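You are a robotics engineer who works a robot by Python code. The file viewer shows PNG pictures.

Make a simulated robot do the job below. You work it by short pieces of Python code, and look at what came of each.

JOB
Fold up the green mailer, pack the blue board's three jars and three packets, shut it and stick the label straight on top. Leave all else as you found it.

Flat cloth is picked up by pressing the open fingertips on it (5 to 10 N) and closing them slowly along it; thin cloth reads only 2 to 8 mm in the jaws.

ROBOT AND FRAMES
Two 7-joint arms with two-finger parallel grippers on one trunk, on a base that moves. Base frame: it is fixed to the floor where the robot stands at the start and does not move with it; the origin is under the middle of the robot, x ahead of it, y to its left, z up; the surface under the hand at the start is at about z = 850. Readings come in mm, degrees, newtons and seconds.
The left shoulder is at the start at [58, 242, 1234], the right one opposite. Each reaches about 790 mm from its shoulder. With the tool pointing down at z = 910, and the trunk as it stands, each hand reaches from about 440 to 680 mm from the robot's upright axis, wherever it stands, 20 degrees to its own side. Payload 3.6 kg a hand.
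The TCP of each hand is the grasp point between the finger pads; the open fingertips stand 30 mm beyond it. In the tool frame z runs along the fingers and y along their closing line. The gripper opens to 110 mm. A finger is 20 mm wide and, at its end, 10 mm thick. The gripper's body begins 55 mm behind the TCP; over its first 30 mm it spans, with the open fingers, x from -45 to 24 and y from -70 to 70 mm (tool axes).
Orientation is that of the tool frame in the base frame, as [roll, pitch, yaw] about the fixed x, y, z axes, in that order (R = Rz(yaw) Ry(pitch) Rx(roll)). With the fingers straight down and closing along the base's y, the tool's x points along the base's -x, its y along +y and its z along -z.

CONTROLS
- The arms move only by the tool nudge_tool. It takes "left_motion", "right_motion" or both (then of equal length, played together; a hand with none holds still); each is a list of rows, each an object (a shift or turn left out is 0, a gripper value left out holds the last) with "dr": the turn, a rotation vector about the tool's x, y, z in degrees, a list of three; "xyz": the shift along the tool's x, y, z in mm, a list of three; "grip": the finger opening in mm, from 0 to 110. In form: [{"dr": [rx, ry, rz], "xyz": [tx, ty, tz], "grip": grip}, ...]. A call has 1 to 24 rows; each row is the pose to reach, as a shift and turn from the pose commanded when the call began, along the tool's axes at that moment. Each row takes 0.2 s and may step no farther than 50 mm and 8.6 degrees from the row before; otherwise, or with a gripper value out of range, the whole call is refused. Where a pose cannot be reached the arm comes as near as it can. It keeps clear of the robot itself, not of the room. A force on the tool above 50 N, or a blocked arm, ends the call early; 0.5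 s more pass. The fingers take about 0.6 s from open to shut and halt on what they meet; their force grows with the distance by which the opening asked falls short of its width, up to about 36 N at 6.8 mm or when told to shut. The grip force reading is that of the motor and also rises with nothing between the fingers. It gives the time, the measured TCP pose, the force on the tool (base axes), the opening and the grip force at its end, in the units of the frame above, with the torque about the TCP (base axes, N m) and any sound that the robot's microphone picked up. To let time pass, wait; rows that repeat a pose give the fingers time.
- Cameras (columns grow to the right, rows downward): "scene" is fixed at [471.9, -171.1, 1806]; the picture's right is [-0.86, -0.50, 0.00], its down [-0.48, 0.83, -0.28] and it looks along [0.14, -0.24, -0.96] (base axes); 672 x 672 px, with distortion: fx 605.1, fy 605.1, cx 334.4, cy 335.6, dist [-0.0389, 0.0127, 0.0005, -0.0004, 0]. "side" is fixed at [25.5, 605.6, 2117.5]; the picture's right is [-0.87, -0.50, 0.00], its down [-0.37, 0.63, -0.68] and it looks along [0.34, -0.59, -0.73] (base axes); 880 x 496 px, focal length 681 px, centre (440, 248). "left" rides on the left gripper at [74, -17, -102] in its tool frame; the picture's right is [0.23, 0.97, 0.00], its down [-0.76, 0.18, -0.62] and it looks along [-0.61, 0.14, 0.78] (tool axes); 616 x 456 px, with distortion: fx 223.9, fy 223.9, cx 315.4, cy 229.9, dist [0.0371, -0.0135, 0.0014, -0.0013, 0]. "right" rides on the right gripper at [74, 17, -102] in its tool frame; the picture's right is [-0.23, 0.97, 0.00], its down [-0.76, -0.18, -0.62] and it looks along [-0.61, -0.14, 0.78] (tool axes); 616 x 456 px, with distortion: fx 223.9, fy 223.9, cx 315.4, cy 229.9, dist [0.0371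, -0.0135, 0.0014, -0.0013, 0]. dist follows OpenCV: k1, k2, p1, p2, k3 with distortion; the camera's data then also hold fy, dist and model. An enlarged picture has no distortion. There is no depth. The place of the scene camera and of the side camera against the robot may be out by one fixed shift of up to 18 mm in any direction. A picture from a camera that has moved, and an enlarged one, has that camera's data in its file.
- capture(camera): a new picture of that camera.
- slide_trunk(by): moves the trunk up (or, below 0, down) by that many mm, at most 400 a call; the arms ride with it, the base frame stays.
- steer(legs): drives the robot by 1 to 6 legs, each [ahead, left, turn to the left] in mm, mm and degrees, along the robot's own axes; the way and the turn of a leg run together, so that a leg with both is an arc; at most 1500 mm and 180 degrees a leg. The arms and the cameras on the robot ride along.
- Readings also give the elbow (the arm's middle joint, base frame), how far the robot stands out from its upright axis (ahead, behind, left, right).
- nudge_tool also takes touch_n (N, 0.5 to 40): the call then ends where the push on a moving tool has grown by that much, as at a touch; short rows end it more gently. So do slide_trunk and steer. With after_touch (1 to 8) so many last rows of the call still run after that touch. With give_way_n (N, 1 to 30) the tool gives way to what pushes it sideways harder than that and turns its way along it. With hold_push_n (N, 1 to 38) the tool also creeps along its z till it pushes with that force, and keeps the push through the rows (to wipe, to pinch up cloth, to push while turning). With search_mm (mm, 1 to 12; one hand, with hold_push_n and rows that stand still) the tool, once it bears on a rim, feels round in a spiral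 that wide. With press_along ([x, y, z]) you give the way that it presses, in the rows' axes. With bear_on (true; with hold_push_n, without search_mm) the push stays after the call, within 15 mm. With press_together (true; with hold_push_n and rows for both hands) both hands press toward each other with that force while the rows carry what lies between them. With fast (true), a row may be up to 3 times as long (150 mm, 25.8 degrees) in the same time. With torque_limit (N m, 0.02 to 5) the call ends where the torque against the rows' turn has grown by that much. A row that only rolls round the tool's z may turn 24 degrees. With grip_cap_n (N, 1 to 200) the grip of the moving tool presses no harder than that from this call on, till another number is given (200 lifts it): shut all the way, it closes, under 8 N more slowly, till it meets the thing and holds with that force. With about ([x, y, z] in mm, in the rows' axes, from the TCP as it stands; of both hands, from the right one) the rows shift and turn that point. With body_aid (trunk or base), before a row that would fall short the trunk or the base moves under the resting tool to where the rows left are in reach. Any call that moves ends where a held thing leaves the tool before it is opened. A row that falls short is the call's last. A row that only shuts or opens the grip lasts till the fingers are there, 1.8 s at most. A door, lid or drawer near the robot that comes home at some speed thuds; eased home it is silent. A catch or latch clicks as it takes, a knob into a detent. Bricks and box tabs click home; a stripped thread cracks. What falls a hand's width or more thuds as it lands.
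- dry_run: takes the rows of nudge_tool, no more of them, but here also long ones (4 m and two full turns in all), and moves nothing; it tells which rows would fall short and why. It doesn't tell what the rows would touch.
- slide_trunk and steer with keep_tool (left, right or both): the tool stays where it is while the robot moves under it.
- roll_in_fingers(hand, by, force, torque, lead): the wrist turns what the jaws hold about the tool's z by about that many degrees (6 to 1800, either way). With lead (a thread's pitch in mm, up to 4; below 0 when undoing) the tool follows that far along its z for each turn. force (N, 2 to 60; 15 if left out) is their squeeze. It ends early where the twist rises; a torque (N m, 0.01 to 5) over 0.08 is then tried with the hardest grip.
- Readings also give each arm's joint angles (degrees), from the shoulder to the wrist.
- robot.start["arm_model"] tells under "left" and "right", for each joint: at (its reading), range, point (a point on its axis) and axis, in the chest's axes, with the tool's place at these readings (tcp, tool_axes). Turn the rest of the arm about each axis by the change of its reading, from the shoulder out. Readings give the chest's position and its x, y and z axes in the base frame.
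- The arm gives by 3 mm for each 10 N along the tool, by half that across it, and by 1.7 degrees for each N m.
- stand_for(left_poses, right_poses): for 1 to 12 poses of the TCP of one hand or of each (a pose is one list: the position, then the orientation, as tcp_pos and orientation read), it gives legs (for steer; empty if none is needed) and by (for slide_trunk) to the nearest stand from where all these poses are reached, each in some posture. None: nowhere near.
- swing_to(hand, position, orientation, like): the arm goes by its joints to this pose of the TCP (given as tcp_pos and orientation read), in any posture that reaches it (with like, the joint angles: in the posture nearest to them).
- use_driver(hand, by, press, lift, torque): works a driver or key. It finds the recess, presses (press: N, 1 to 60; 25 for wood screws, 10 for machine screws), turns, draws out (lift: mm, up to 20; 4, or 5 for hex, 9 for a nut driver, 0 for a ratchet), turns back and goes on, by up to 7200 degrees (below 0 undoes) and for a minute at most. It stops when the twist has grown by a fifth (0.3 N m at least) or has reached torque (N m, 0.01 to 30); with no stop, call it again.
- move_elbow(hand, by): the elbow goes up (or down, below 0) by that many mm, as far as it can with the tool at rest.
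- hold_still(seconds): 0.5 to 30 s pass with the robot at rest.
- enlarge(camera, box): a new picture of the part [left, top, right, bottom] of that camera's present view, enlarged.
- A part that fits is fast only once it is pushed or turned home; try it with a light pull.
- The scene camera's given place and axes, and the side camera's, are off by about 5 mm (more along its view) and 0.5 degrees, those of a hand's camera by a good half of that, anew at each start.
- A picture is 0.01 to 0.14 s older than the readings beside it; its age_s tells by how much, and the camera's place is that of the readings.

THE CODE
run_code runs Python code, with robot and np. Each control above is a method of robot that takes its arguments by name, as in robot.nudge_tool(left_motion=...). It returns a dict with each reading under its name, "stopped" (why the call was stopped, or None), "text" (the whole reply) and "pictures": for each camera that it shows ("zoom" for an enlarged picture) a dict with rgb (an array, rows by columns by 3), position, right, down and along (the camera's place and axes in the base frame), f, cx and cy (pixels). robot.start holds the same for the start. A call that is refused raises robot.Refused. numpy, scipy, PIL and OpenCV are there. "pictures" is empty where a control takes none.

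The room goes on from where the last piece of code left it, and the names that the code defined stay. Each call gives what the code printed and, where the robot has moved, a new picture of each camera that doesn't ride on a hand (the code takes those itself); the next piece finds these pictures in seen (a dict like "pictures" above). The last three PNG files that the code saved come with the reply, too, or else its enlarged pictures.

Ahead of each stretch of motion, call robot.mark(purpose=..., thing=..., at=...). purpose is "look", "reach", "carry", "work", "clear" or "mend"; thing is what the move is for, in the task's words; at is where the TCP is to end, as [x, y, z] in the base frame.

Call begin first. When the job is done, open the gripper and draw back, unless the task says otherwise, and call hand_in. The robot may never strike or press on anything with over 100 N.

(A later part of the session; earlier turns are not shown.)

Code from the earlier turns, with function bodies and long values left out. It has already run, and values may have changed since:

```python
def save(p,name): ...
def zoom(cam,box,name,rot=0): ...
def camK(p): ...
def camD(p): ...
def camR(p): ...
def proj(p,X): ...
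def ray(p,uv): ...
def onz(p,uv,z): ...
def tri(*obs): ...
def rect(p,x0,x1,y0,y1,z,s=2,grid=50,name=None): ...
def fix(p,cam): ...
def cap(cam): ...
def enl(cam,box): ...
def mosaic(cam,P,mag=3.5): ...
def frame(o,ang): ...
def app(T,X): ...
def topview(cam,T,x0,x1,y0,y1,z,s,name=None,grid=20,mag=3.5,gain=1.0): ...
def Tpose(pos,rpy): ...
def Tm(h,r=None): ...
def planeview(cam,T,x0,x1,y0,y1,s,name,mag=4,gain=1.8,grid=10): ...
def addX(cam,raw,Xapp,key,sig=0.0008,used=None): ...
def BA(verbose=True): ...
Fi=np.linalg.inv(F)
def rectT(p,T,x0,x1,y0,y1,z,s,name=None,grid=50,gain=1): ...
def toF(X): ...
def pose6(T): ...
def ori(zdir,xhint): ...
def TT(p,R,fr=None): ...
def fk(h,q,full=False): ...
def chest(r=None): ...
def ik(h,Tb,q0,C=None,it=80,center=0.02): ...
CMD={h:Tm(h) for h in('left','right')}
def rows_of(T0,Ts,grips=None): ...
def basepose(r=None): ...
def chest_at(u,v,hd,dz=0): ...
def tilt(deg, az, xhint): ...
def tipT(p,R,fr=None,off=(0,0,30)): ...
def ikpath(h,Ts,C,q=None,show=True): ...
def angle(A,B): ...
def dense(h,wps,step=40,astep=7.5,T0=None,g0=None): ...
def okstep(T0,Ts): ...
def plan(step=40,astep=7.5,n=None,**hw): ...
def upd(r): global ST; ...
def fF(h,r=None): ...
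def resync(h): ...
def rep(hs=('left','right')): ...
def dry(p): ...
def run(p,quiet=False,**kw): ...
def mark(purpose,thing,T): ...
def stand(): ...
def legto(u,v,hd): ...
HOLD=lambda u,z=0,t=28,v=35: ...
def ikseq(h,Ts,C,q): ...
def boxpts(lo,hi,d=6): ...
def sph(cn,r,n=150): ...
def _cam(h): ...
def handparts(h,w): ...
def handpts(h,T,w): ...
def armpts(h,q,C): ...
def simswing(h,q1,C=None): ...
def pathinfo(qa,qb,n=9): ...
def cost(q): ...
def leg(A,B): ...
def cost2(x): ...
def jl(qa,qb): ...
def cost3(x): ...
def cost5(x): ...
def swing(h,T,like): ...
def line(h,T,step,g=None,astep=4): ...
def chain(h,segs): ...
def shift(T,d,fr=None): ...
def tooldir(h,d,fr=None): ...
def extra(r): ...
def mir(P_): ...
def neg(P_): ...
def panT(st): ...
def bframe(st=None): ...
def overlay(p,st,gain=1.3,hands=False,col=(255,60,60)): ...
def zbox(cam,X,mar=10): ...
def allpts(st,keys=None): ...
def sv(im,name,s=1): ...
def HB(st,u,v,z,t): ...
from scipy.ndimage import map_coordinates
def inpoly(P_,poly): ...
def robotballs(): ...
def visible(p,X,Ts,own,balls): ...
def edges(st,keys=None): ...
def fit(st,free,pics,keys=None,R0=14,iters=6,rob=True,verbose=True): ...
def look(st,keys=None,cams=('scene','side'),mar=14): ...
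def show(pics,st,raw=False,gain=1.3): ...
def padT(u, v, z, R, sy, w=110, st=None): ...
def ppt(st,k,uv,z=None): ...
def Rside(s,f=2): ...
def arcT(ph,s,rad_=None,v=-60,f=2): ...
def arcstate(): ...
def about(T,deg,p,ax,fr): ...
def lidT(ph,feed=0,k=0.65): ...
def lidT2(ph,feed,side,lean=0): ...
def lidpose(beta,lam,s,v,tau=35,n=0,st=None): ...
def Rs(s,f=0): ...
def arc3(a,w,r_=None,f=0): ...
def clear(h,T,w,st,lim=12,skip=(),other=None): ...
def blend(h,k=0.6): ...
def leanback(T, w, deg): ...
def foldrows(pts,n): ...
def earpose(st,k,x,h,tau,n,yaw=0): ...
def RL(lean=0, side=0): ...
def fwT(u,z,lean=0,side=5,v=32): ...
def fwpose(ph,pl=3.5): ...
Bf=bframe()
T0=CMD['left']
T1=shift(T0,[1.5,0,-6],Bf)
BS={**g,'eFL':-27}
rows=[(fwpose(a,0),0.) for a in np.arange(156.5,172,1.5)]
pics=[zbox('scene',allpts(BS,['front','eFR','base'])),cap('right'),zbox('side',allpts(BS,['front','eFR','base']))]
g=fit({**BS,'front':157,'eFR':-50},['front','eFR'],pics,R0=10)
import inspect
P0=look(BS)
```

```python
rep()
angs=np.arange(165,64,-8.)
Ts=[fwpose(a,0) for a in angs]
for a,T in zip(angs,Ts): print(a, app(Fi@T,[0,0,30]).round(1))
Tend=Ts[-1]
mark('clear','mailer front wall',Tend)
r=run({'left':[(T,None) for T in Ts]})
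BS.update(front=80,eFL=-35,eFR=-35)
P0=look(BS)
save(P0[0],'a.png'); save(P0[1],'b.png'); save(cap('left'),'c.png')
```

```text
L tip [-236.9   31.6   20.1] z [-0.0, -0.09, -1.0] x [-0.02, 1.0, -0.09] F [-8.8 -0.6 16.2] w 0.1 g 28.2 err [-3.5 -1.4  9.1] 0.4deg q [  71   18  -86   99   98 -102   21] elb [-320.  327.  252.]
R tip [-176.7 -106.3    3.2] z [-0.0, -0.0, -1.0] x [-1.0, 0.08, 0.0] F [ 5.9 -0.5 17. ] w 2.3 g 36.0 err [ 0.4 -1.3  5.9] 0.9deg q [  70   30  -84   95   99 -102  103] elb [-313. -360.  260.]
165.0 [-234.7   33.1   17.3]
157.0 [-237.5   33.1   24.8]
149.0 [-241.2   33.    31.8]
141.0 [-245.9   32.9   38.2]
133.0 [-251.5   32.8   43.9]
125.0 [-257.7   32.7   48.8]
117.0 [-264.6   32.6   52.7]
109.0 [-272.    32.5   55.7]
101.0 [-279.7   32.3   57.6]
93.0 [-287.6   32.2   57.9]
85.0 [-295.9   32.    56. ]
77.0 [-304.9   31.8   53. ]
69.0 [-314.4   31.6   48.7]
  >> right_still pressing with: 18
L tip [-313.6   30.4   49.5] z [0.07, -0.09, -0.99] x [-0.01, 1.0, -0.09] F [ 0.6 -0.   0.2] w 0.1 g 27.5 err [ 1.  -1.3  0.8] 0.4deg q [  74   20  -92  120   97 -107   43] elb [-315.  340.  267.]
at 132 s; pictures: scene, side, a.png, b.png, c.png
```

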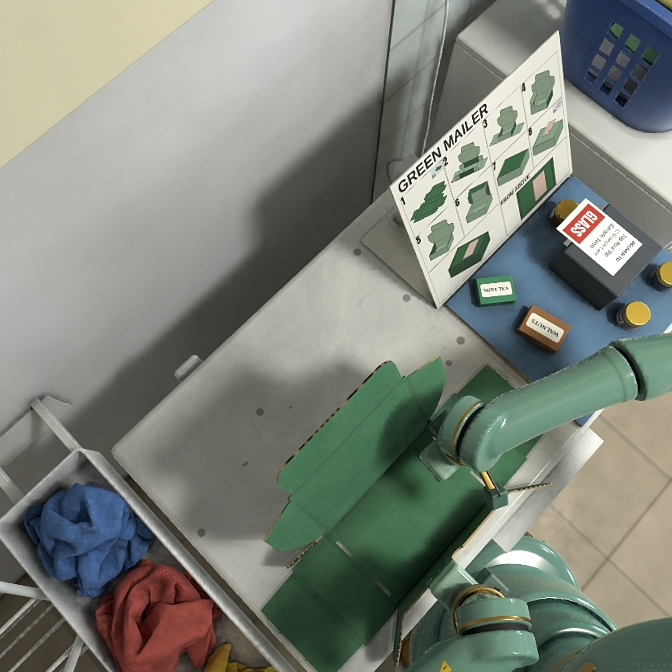

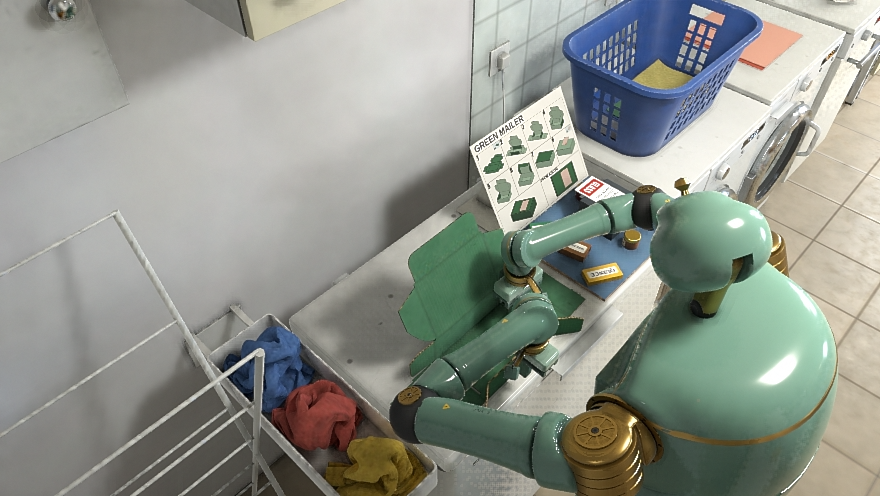

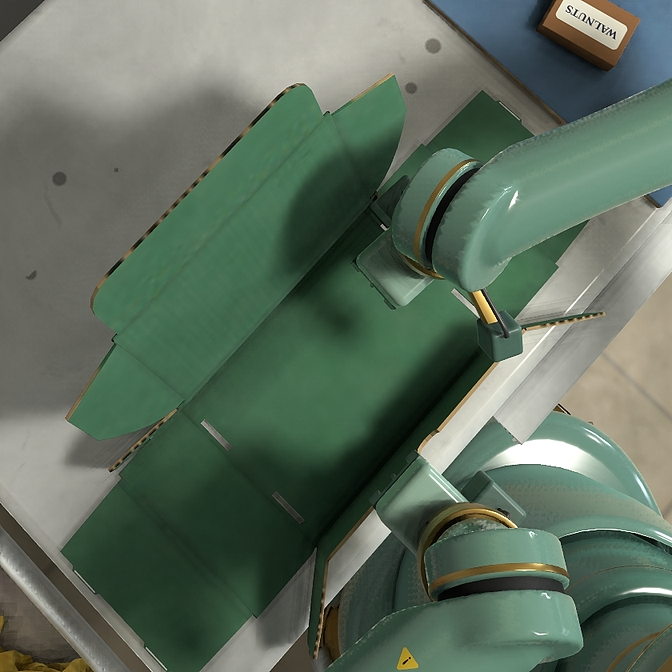

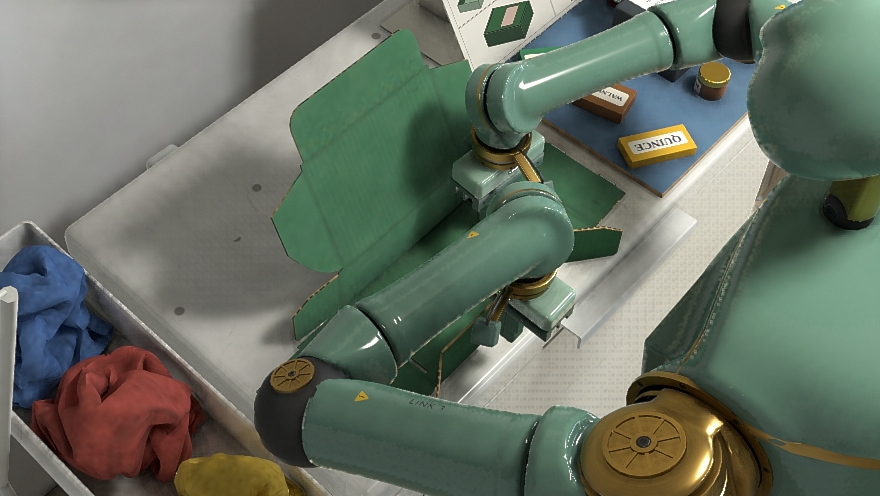

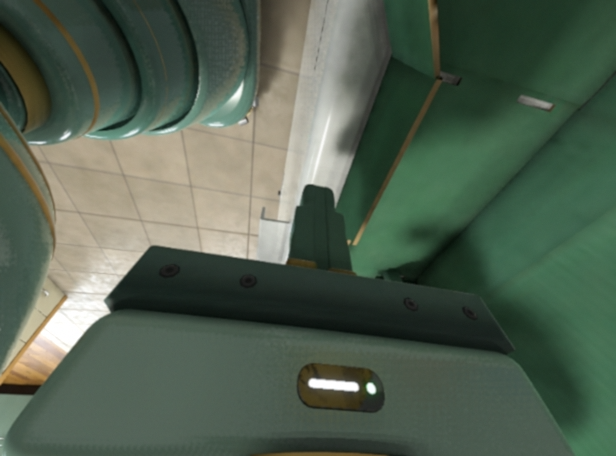

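```python
BS.update(front=80,eFL=-38,eFR=-38)
P0=look(BS)+[cap('left'),cap('right')]
g=fit(BS,['u','v','a','front','eFL','eFR','back','lid','eBL'],P0,None,10)
show(P0[:3],g)
```

```text
fit {'u': -205.6, 'v': 1.4, 'a': 0.9, 'front': 88.5, 'eFL': -35.0, 'eFR': -36.4, 'back': 87.5, 'lid': -23.3, 'eBL': -7.2} n 606 inl 0.86
at 132 s; pictures: a.png, b.png, c.png
```

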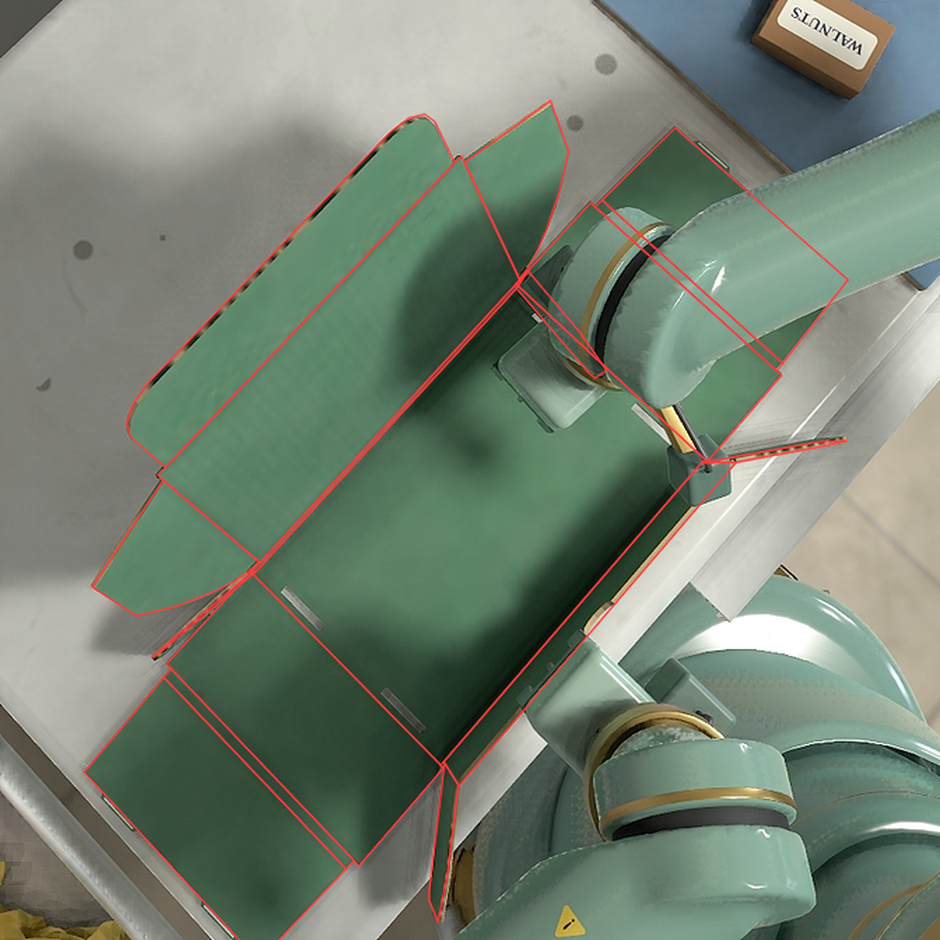

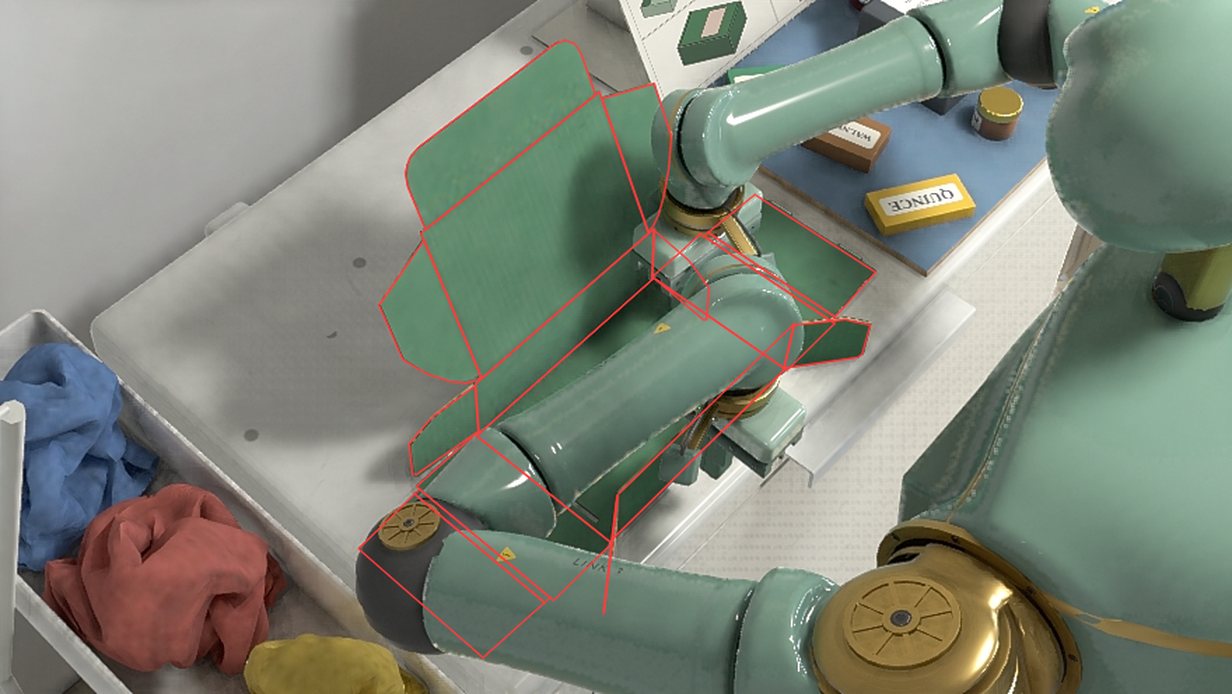

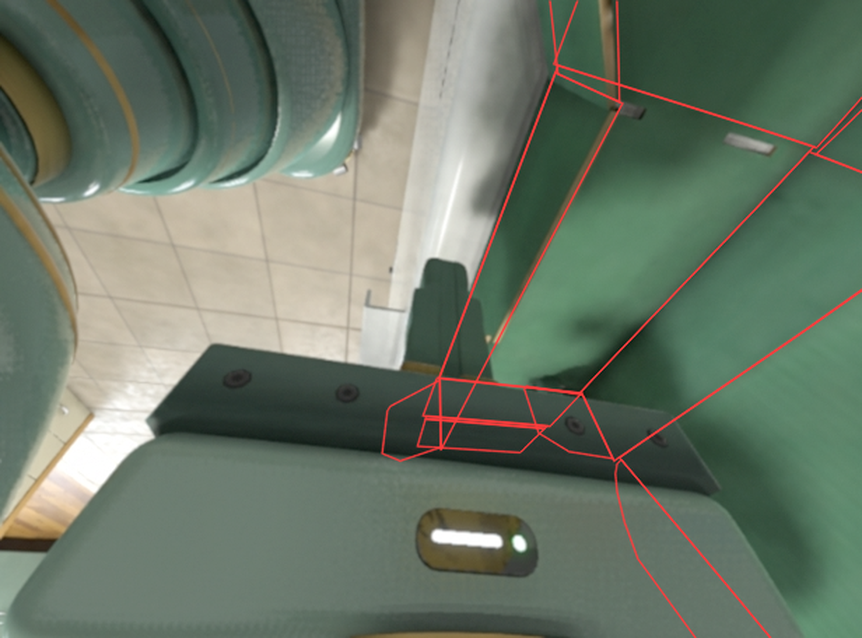

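```python
BS.update(g); Bf=bframe(BS); blend('left')
def earpush(k,e,r=52,z=12,ln=10,xh=(0,1,0),extra_tilt=None,Bf_=None,off=None):
    su=1 if k[1]=='B' else -1; sv_=1 if k[2]=='L' else -1
    H=np.array([73.*su,112.5*sv_,0]); a=np.radians(e)
    d=np.array([-su*np.sin(a),sv_*np.cos(a),0]); n=np.array([-su*np.cos(a),-sv_*np.sin(a),0])
    top=-n*np.tan(np.radians(ln))+np.array([0,0,1.])
    if extra_tilt is not None: top=top+np.array([np.tan(np.radians(extra_tilt[0])),np.tan(np.radians(extra_tilt[1])),0])
    R=ori(-top,xh)
    o=(10*(abs(R[:,0]@n)+abs(R[:,1]@n))+1.2) if off is None else off
    return tipT(H+r*d-o*n+[0,0,z],R,Bf if Bf_ is None else Bf_)
es=list(range(-50,156,15))+[155]
Ts=[earpush('eFL',e,r=50,off=14.5) for e in es[:-1]]+[earpush('eFL',155,r=50)]
for e,T in zip(es,Ts):
    print(e,app(np.linalg.inv(Bf)@T,[0,0,30]).round(),clear('left',T,0,{**BS,'eFL':max(e,-35)},lim=8))
p=plan(step=22,astep=5,left=Ts); dry(p)
```

```text
-50 [-121.  134.   12.] []
-35 [-114.  145.   12.] ['f+/eFL 1', 'f-/eFL 8']
-20 [-104.  155.   12.] ['f+/eFL 1']
-5 [-92. 161.  12.] ['f+/eFL 3']
10 [-79. 164.  12.] ['f+/eFL 2']
25 [-65. 164.  12.] ['f+/eFL 0', 'f-/oL 7']
40 [-52. 160.  12.] ['f+/eFL -0', 'f-/eFL 7', 'f-/oL 7']
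55 [-40. 153.  12.] ['f+/eFL 0', 'f-/eFL 5', 'f-/oL 7']
70 [-31. 143.  12.] ['f+/eFL 1', 'f+/oL 8', 'f-/eFL 4', 'f-/oL 7']
85 [-24. 131.  12.] ['f+/eFL 3', 'f+/oL 8', 'f-/eFL 4', 'f-/oL 8']
100 [-21. 118.  12.] ['f+/eFL 4', 'f+/oL 7', 'f-/eFL 2', 'f-/oL 8']
115 [-22. 105.  12.] ['f+/base 7', 'f+/eFL 5', 'f+/oL 7', 'f-/base 8', 'f-/eFL 0', 'f-/oL 8']
130 [-25.  91.  12.] ['f+/base 7', 'f+/eFL 6', 'f-/eFL 0']
145 [-32.  80.  12.] ['f+/base 7', 'f-/eFL 0']
155 [-39.  73.  12.] ['f+/base 7', 'f-/eFL 1']
dry(14 rows): every row is in reach
at 132 s; pictures: scene, side
```

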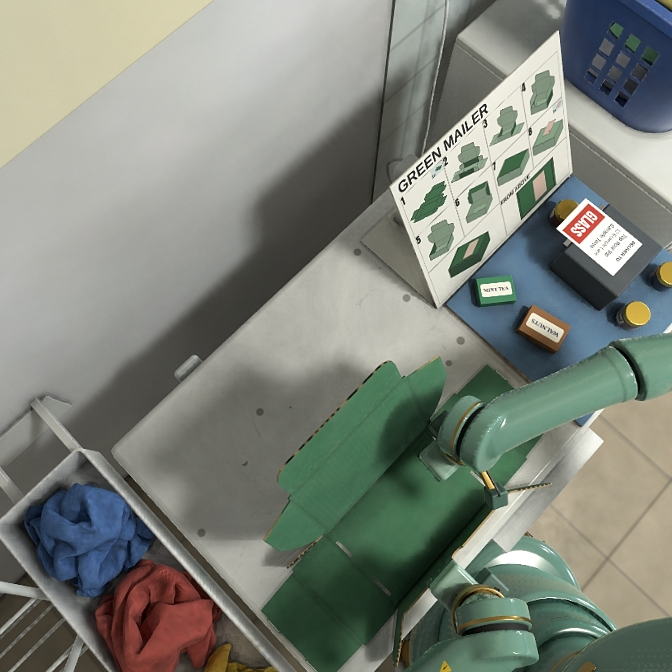

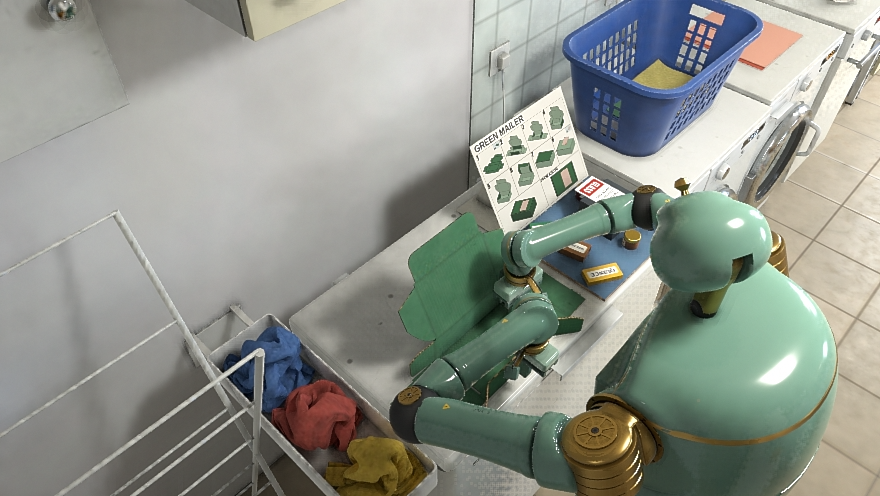

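```python
mark('reach','mailer left front ear',Ts[0]); run(plan(step=30,astep=5,left=[Ts[0]]),quiet=True)
mark('work','mailer left front ear',Ts[-1]); r=run(plan(step=15,astep=5,left=Ts[1:]))
BS.update(eFL=152)
P0=look(BS)+[cap('left'),cap('right')]
g=fit(BS,['u','v','a','front','eFL','eFR','back','lid','eBL'],P0,None,8)
show([P0[0],P0[2],P0[3]],g)
```

```text
>> right_still pressing with: 18
  >> right_still pressing with: 18
L tip [-244.5   73.7   13.9] z [-0.15, -0.07, -0.99] x [-0.03, 1.0, -0.07] F [1.8 0.2 0.1] w 0.1 g 28.2 err [ 1.1 -0.5  2. ] 0.5deg q [ 76  23 -92  97 109 -97  13] elb [-318.  354.  279.]
fit {'u': -206.6, 'v': 1.4, 'a': 1.0, 'front': 88.2, 'eFL': 150.2, 'eFR': -37.1, 'back': 87.0, 'lid': -22.9, 'eBL': -7.8} n 598 inl 0.96
at 137 s; pictures: scene, side, a.png, b.png, c.png
```

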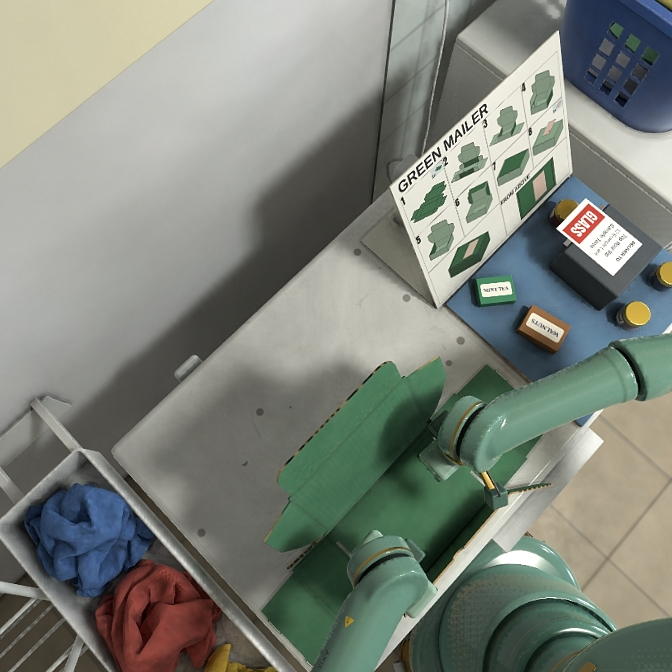

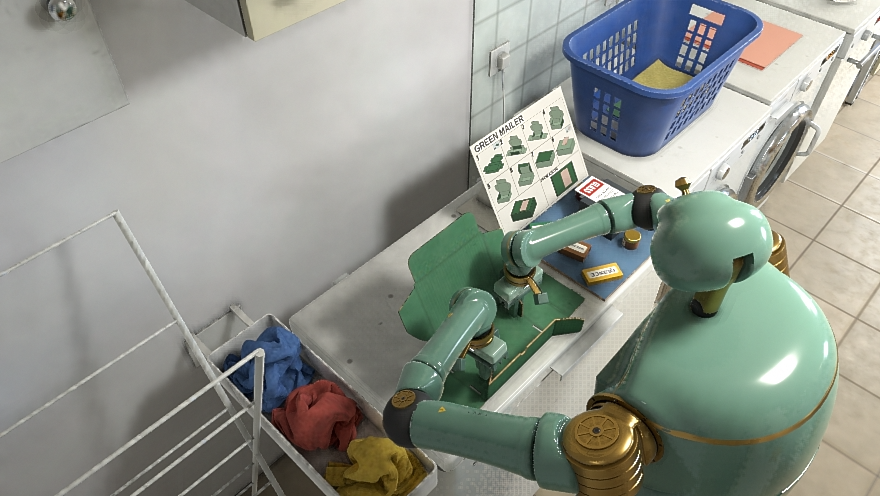

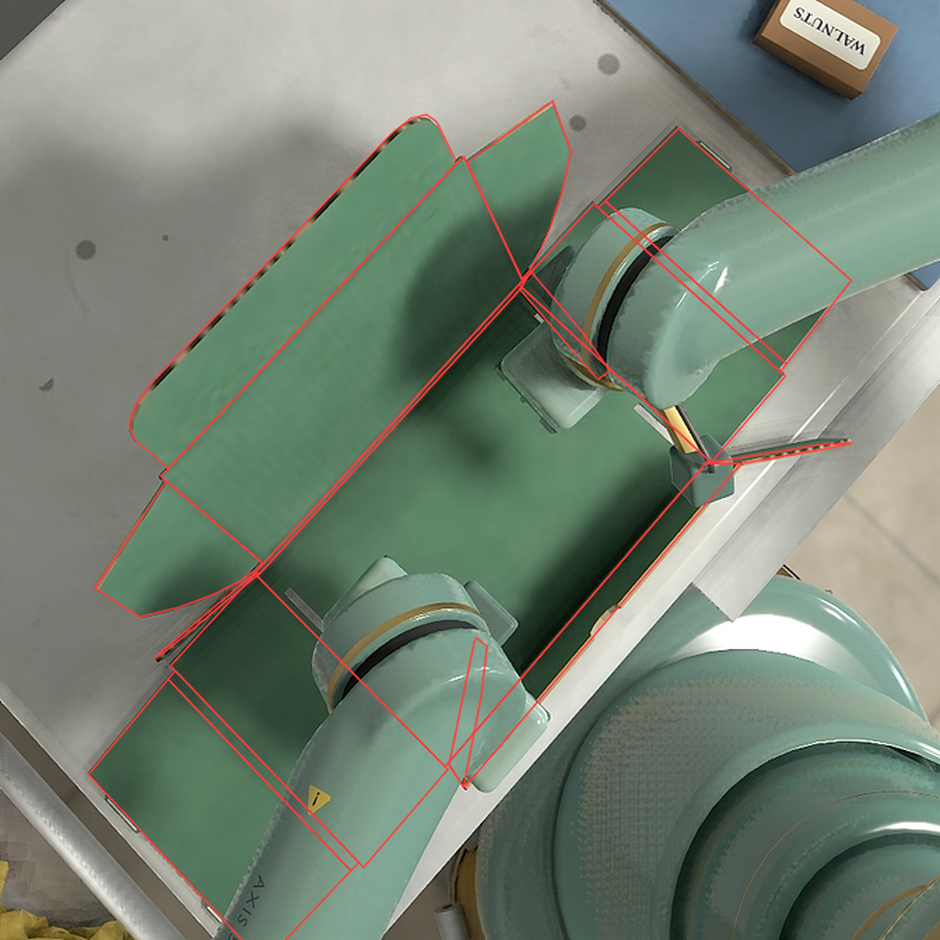

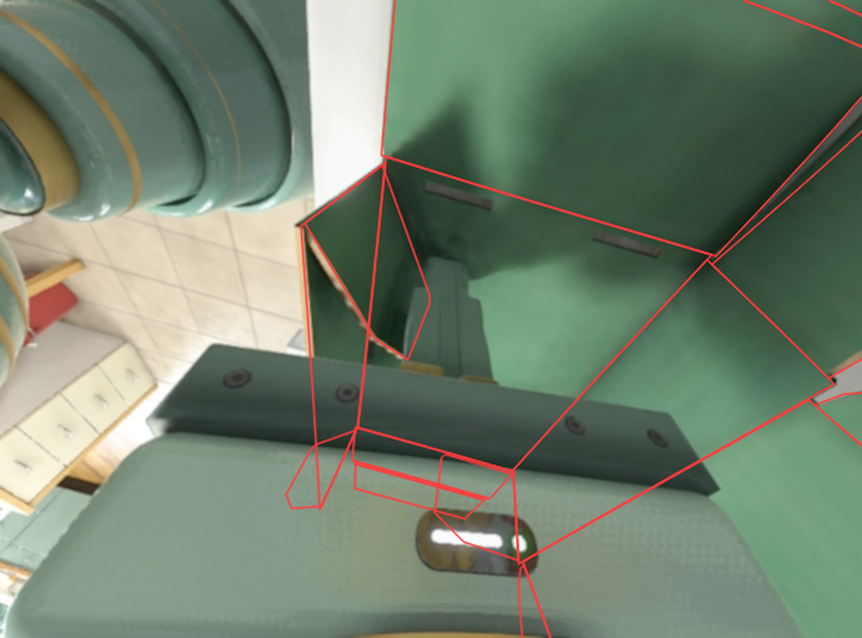

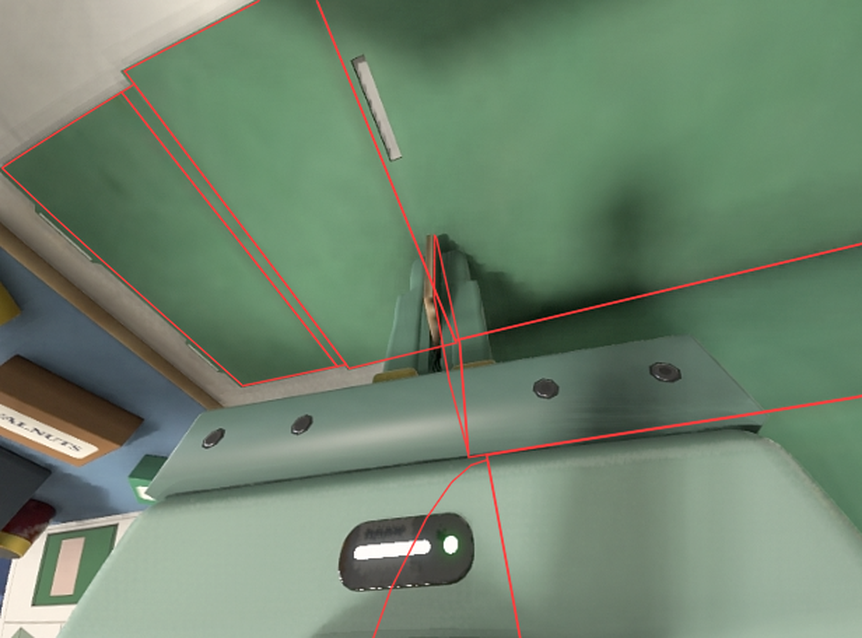

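```python
Ts=[earpush('eFL',e,r=52,off=14.5,ln=8) for e in (135,115,95)]+[tipT([-12,140,14],RL(4,16),Bf)]
mark('reach','mailer left back ear',Ts[-1]); r=run(plan(step=20,astep=6,left=Ts))
BS.update(eFL=82)
P0=look(BS)+[cap('left')]
g=fit(BS,['u','v','a','front','eFL','eFR','back','lid','eBL'],P0,None,14)
show(P0,g)
```

```text
>> right_still pressing with: 18
L tip [-218.6  143.    14.5] z [0.08, -0.27, -0.96] x [-0.02, 0.96, -0.27] F [ 0.2  0.1 -0.1] w 0.1 g 28.0 err [1.  1.7 0.5] 0.6deg q [ 68  43 -84 110  91 -80  -1] elb [-381.  450.  271.]
fit {'u': -205.8, 'v': 1.7, 'a': 1.1, 'front': 88.0, 'eFL': 82.8, 'eFR': -38.1, 'back': 87.7, 'lid': -23.6, 'eBL': -5.4} n 654 inl 0.93
at 138 s; pictures: scene, side, a.png, b.png, c.png
```

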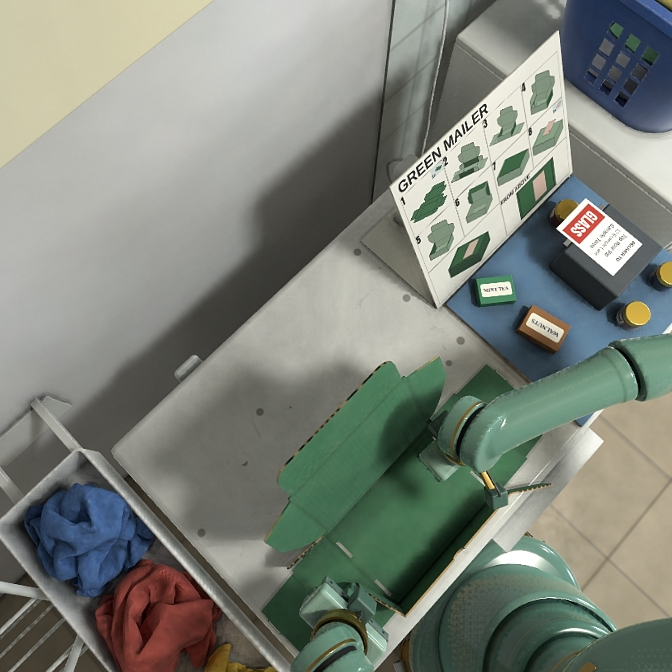

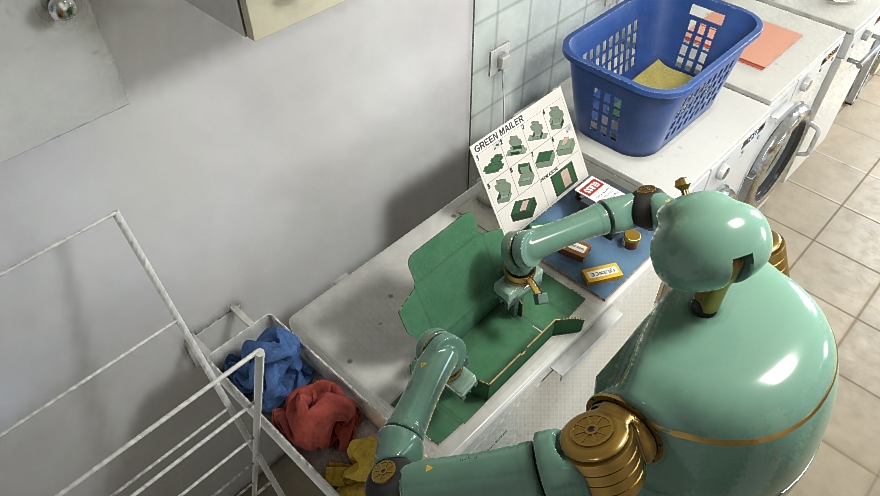

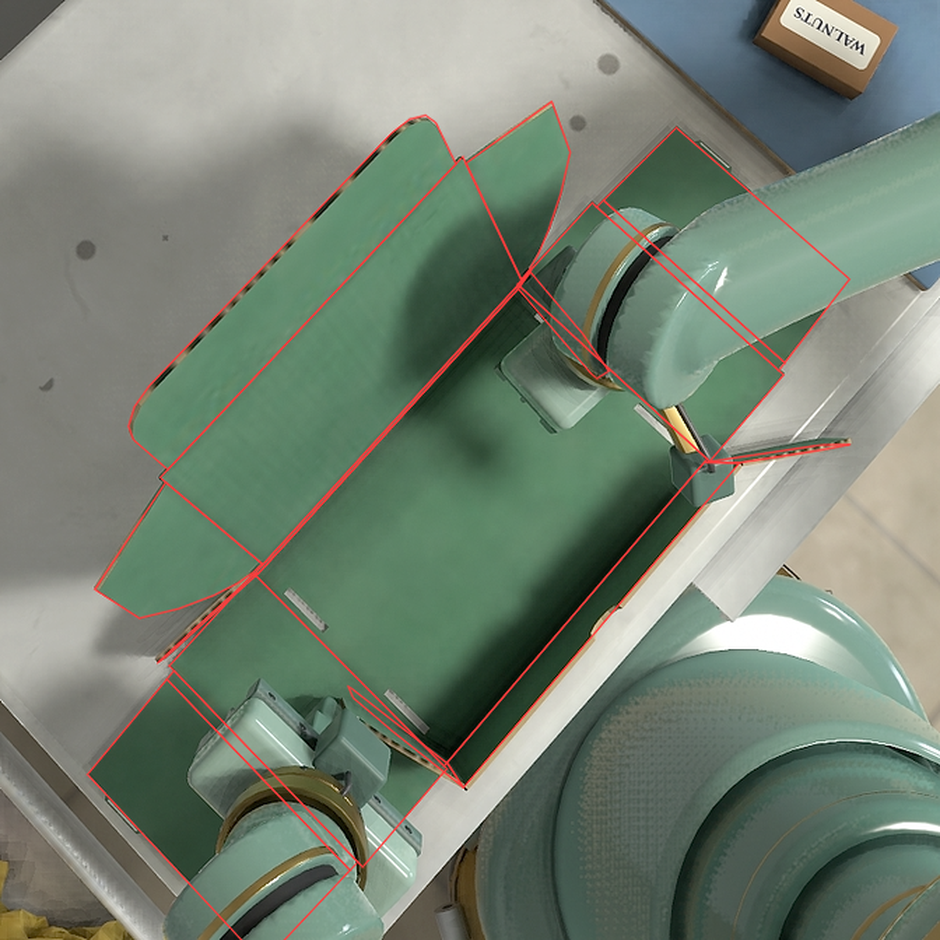

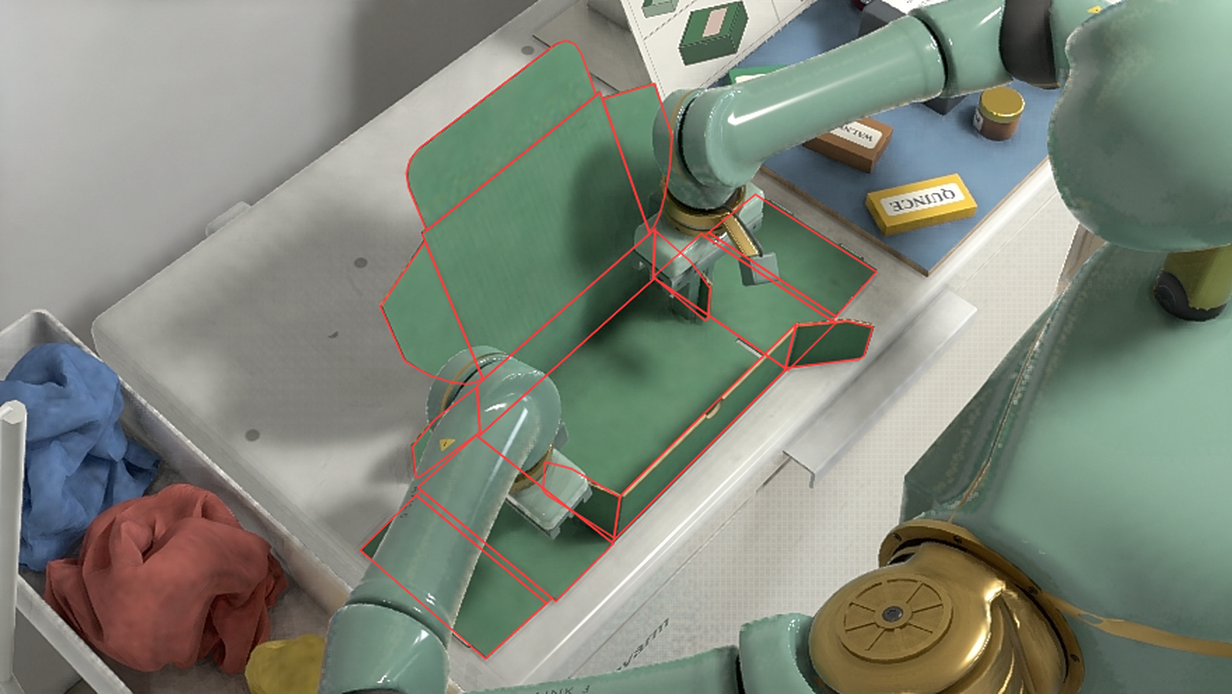

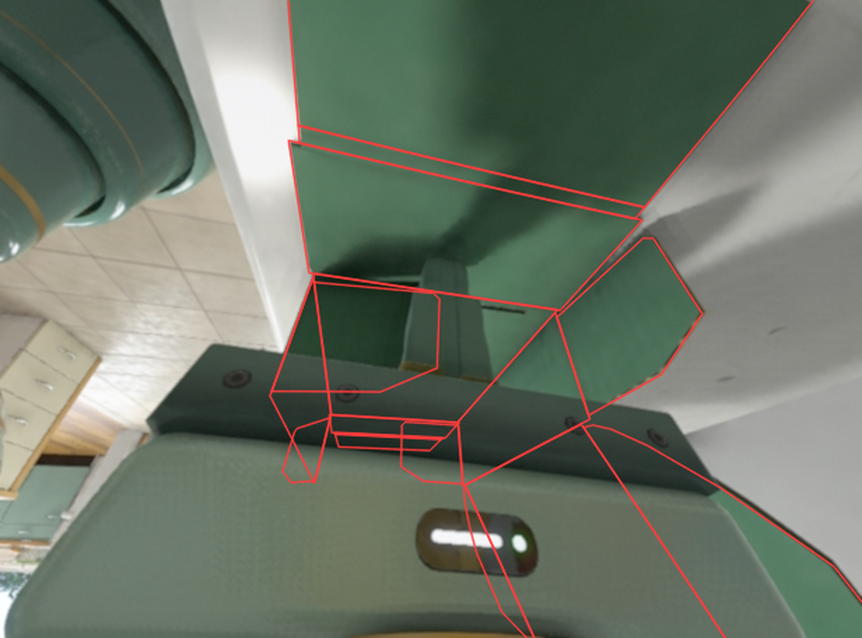

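```python
BS.update(g); Bf=bframe(BS)
A=enl('scene',[0,372,300,672]); B=enl('side',[0,150,500,496]); save(A,'a.png'); save(B,'b.png')
print(toF(A['position']),toF(B['position']),A['rgb'].shape,B['rgb'].shape)
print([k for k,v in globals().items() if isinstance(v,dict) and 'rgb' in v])
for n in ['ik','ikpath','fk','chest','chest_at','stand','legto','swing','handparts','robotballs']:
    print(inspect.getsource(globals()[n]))
```

```text
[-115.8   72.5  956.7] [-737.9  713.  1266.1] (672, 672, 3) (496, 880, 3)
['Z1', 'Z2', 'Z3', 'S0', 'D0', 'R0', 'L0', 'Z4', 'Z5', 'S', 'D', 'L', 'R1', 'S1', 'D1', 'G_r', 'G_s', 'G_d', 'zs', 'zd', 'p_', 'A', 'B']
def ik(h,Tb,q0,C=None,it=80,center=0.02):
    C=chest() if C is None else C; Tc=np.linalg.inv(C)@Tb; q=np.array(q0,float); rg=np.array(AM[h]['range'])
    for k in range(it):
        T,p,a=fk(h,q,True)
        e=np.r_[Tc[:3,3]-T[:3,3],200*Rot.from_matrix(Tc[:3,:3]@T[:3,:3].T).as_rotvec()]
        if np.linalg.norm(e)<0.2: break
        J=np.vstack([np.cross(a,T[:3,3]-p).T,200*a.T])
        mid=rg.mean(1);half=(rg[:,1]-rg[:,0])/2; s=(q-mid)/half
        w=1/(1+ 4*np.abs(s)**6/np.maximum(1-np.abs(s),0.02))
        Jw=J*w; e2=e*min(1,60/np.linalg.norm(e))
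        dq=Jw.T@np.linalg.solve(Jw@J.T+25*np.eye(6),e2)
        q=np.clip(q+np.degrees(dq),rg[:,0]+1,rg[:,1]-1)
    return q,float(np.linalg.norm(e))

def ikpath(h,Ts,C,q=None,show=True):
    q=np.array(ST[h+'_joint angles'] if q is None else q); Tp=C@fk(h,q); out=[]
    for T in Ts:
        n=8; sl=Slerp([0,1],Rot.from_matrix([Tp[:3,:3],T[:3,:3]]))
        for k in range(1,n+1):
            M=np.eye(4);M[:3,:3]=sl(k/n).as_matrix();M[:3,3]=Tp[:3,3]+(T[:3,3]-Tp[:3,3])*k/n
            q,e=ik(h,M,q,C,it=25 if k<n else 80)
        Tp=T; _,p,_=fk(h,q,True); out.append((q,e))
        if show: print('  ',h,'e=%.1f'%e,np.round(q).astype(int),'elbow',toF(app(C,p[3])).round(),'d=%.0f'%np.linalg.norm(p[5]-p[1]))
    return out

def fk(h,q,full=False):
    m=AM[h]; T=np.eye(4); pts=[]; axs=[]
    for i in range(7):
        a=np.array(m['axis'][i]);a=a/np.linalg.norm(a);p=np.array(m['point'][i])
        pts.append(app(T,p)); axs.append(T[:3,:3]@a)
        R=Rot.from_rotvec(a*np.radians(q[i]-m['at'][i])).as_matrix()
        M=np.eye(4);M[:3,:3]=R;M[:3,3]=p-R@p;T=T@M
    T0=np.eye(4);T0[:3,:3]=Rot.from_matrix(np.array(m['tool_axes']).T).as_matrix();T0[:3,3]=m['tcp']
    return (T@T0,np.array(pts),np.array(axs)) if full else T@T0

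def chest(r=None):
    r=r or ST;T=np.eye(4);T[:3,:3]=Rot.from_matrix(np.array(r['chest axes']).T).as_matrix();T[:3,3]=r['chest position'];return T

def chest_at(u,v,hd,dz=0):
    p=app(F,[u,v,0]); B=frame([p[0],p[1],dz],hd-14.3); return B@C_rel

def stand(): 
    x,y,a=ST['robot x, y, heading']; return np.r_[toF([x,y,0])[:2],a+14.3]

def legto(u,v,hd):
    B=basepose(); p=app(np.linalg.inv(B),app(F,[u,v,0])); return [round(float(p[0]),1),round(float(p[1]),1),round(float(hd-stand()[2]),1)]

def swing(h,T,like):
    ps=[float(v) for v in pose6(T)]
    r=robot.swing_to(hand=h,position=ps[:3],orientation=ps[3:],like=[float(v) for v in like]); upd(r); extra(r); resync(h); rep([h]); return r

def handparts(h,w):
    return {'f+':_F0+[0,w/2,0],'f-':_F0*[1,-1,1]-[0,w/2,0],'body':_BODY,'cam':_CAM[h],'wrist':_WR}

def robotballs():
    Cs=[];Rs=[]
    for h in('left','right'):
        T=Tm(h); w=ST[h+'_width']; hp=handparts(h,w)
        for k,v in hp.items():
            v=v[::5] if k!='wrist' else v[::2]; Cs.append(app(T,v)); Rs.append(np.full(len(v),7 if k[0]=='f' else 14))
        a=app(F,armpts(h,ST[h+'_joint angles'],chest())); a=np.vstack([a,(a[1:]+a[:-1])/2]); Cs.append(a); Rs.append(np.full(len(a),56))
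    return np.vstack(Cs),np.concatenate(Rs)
at 138 s; pictures: a.png, b.png
```

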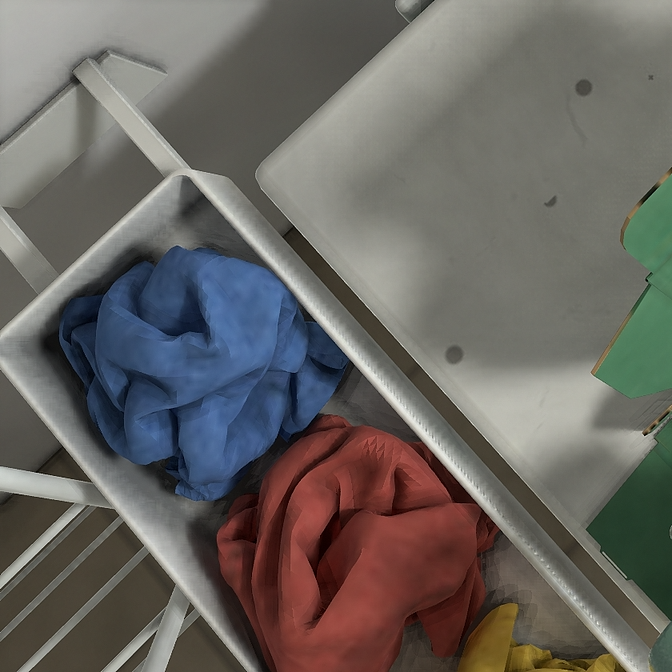

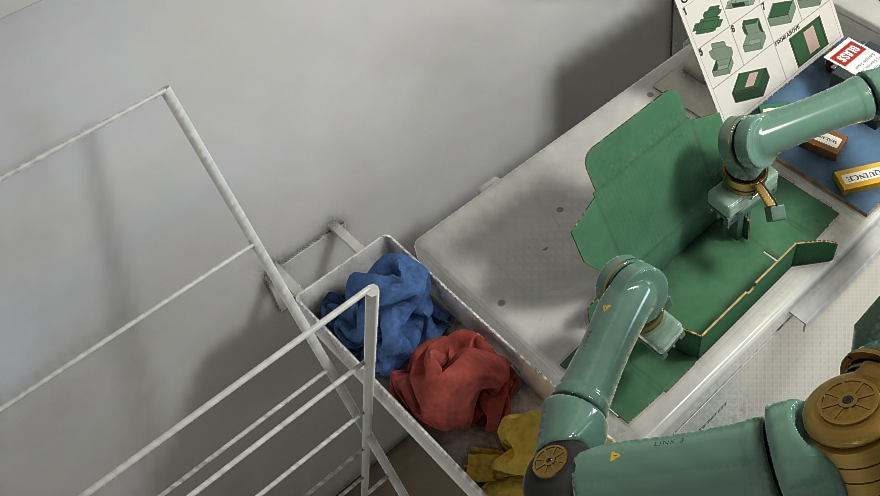

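```python
def plane(p,a,b):
    o=np.array(p['position']); r1=ray(p,a); r2=ray(p,b); r1=r1[-1] if isinstance(r1,tuple) else r1; r2=r2[-1] if isinstance(r2,tuple) else r2
    n=np.cross(np.ravel(r1),np.ravel(r2)); return n/np.linalg.norm(n),o
def hit(p,uv,pl):
    o=np.array(p['position']); r_=ray(p,uv); r_=np.ravel(r_[-1] if isinstance(r_,tuple) else r_); n,q=pl; return o+r_*((q-o)@n)/(r_@n)
pl1=plane(A,(0,480),(110,495)); pl2=plane(A,(182,590),(150,670))
for uv in[(168,90),(255,243),(365,430)]: print('leg1',toF(hit(B,uv,pl1)).round())
for uv in[(373,290),(370,365),(366,430)]: print('leg2',toF(hit(B,uv,pl2)).round())
# heights of the laundry by plane sweep
from scipy.ndimage import uniform_filter
us=np.arange(-330,60,3.);vs=np.arange(290,460,3.); U,V=np.meshgrid(us,vs,indexing='ij')
S_=cap('scene');D_=cap('side')
def samp(p,X):
    uv=proj(p,X); im=p['rgb'].astype(np.float32); return np.stack([map_coordinates(im[...,c],[uv[:,1],uv[:,0]],order=1,mode='constant') for c in range(3)],-1)
print(tri((A,(350,520)),(B,(455,370))),tri((A,(340,420)),(B,(462,331))),tri((A,(505,607)),(B,(503,418))),tri((A,(477,510)),(B,(512,368))))
```

```text
leg1 [267. 492. 446.]
leg1 [194. 493. 208.]
leg1 [  74.  491. -170.]
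leg2 [-136.  485.  421.]
leg2 [-50. 487. 170.]
leg2 [  55.  494. -139.]
(array([638.2,  99.4, 834.9]), [2.6, 2.6]) (array([672.2,  45.9, 843.7]), [9.6, 9.6]) (array([533.1, 107.8, 797.8]), [11.8, 11.8]) (array([568.9,  52.2, 828.9]), [2.0, 2.0])
at 138 s; pictures: none, as the robot has not moved
```

```python
blend('left')
def RLt(lean,side): return ori(-np.array([-np.tan(np.radians(lean)),np.tan(np.radians(side)),1.]),[0,1,0])
def ep2(k,e,R,r=50,z=12,off=None):
    su=1 if k[1]=='B' else -1; sv_=1 if k[2]=='L' else -1
    H=np.array([73.*su,112.5*sv_,0]); a=np.radians(e)
    d=np.array([-su*np.sin(a),sv_*np.cos(a),0]); n=np.array([-su*np.cos(a),-sv_*np.sin(a),0])
    o=(10*(abs(R[:,0]@n)+abs(R[:,1]@n))+1.2) if off is None else off
    return tipT(H+r*d-o*n+[0,0,z],R,Bf)
W=[(-5,tipT([25,185,18],RLt(3,24),Bf)),(-5,tipT([62,205,18],RLt(2,28),Bf)),(-5,tipT([93,203,18],RLt(0,30),Bf)),(-5,tipT([99,180,17],RLt(0,30),Bf))]
for e,le,si,r_ in[(-5,0,30,60),(12,1,30,58),(30,4,30,56),(48,8,28,54),(66,12,24,52),(84,14,18,50),(102,14,13,50),(120,14,9,50),(138,14,6,50)]:
    W.append((e,ep2('eBL',e,RLt(le,si),r=r_,z=np.interp(si,[5,30],[12,16]),off=14)))
W.append((160,ep2('eBL',160,RLt(14,3),r=50,z=12)))
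for e,T in W: print(e,app(np.linalg.inv(Bf)@T,[0,0,30]).round(),clear('left',T,0,{**BS,'eBL':e},lim=9))
Ts=[w[1] for w in W]; ikpath('left',Ts[::2],chest()); dry(plan(step=22,astep=5,left=Ts));
```

```text
-5 [ 25. 185.  18.] []
-5 [ 62. 205.  18.] []
-5 [ 93. 203.  18.] []
-5 [ 99. 180.  17.] ['f-/eBL 5']
-5 [ 92. 171.  16.] ['f-/eBL 0']
12 [ 75. 172.  16.] ['f+/oL 8', 'f-/eBL -1', 'f-/oL 8', 'f-/sL 9']
30 [ 57. 168.  16.] ['f+/eBL 8', 'f+/oL 9', 'f-/eBL -0', 'f-/oL 8']
48 [ 42. 159.  16.] ['f+/eBL 6', 'f+/oL 9', 'f-/eBL -1', 'f-/oL 7']
66 [ 31. 146.  15.] ['f+/eBL 4', 'f+/oL 9', 'f-/eBL 1', 'f-/oL 7']
84 [ 25. 132.  14.] ['f+/eBL 3', 'f+/oL 9', 'f-/eBL 2', 'f-/oL 6']
102 [ 21. 116.  13.] ['f+/eBL 2', 'f+/oL 9', 'f-/base 8', 'f-/eFL 2', 'f-/eBL 4', 'f-/oL 6']
120 [ 23. 100.  13.] ['f+/base 9', 'f+/eBL 0', 'f-/base 6', 'f-/eFL 5', 'f-/eBL 5', 'f-/oL 8']
138 [29. 85. 12.] ['f+/base 9', 'f+/eBL -0', 'f-/base 6', 'f-/eBL 7', 'body/eFL 8']
160 [43. 70. 12.] ['f+/base 9', 'f+/eBL 1', 'f-/base 7', 'body/lid 7']
   left e=0.0 [ 65  48 -79 100 103 -73 -25] elbow [-403.  472.  272.] d=431
   left e=0.0 [ 66  40 -72  75 118 -79 -43] elbow [-376.  439.  261.] d=511
   left e=0.0 [ 66  37 -74  76 116 -77 -40] elbow [-366.  425.  259.] d=508
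   left e=0.1 [ 64  44 -76  91 108 -69 -35] elbow [-391.  455.  261.] d=463
   left e=0.0 [ 64  46 -81 105  86 -66 -17] elbow [-396.  461.  262.] d=411
   left e=0.0 [ 68  37 -86 108  78 -81   4] elbow [-364.  423.  260.] d=399
   left e=0.1 [ 71  27 -89 103  80 -90  14] elbow [-334.  376.  262.] d=421
dry(17 rows): every row is in reach
at 138 s; pictures: scene, side
```

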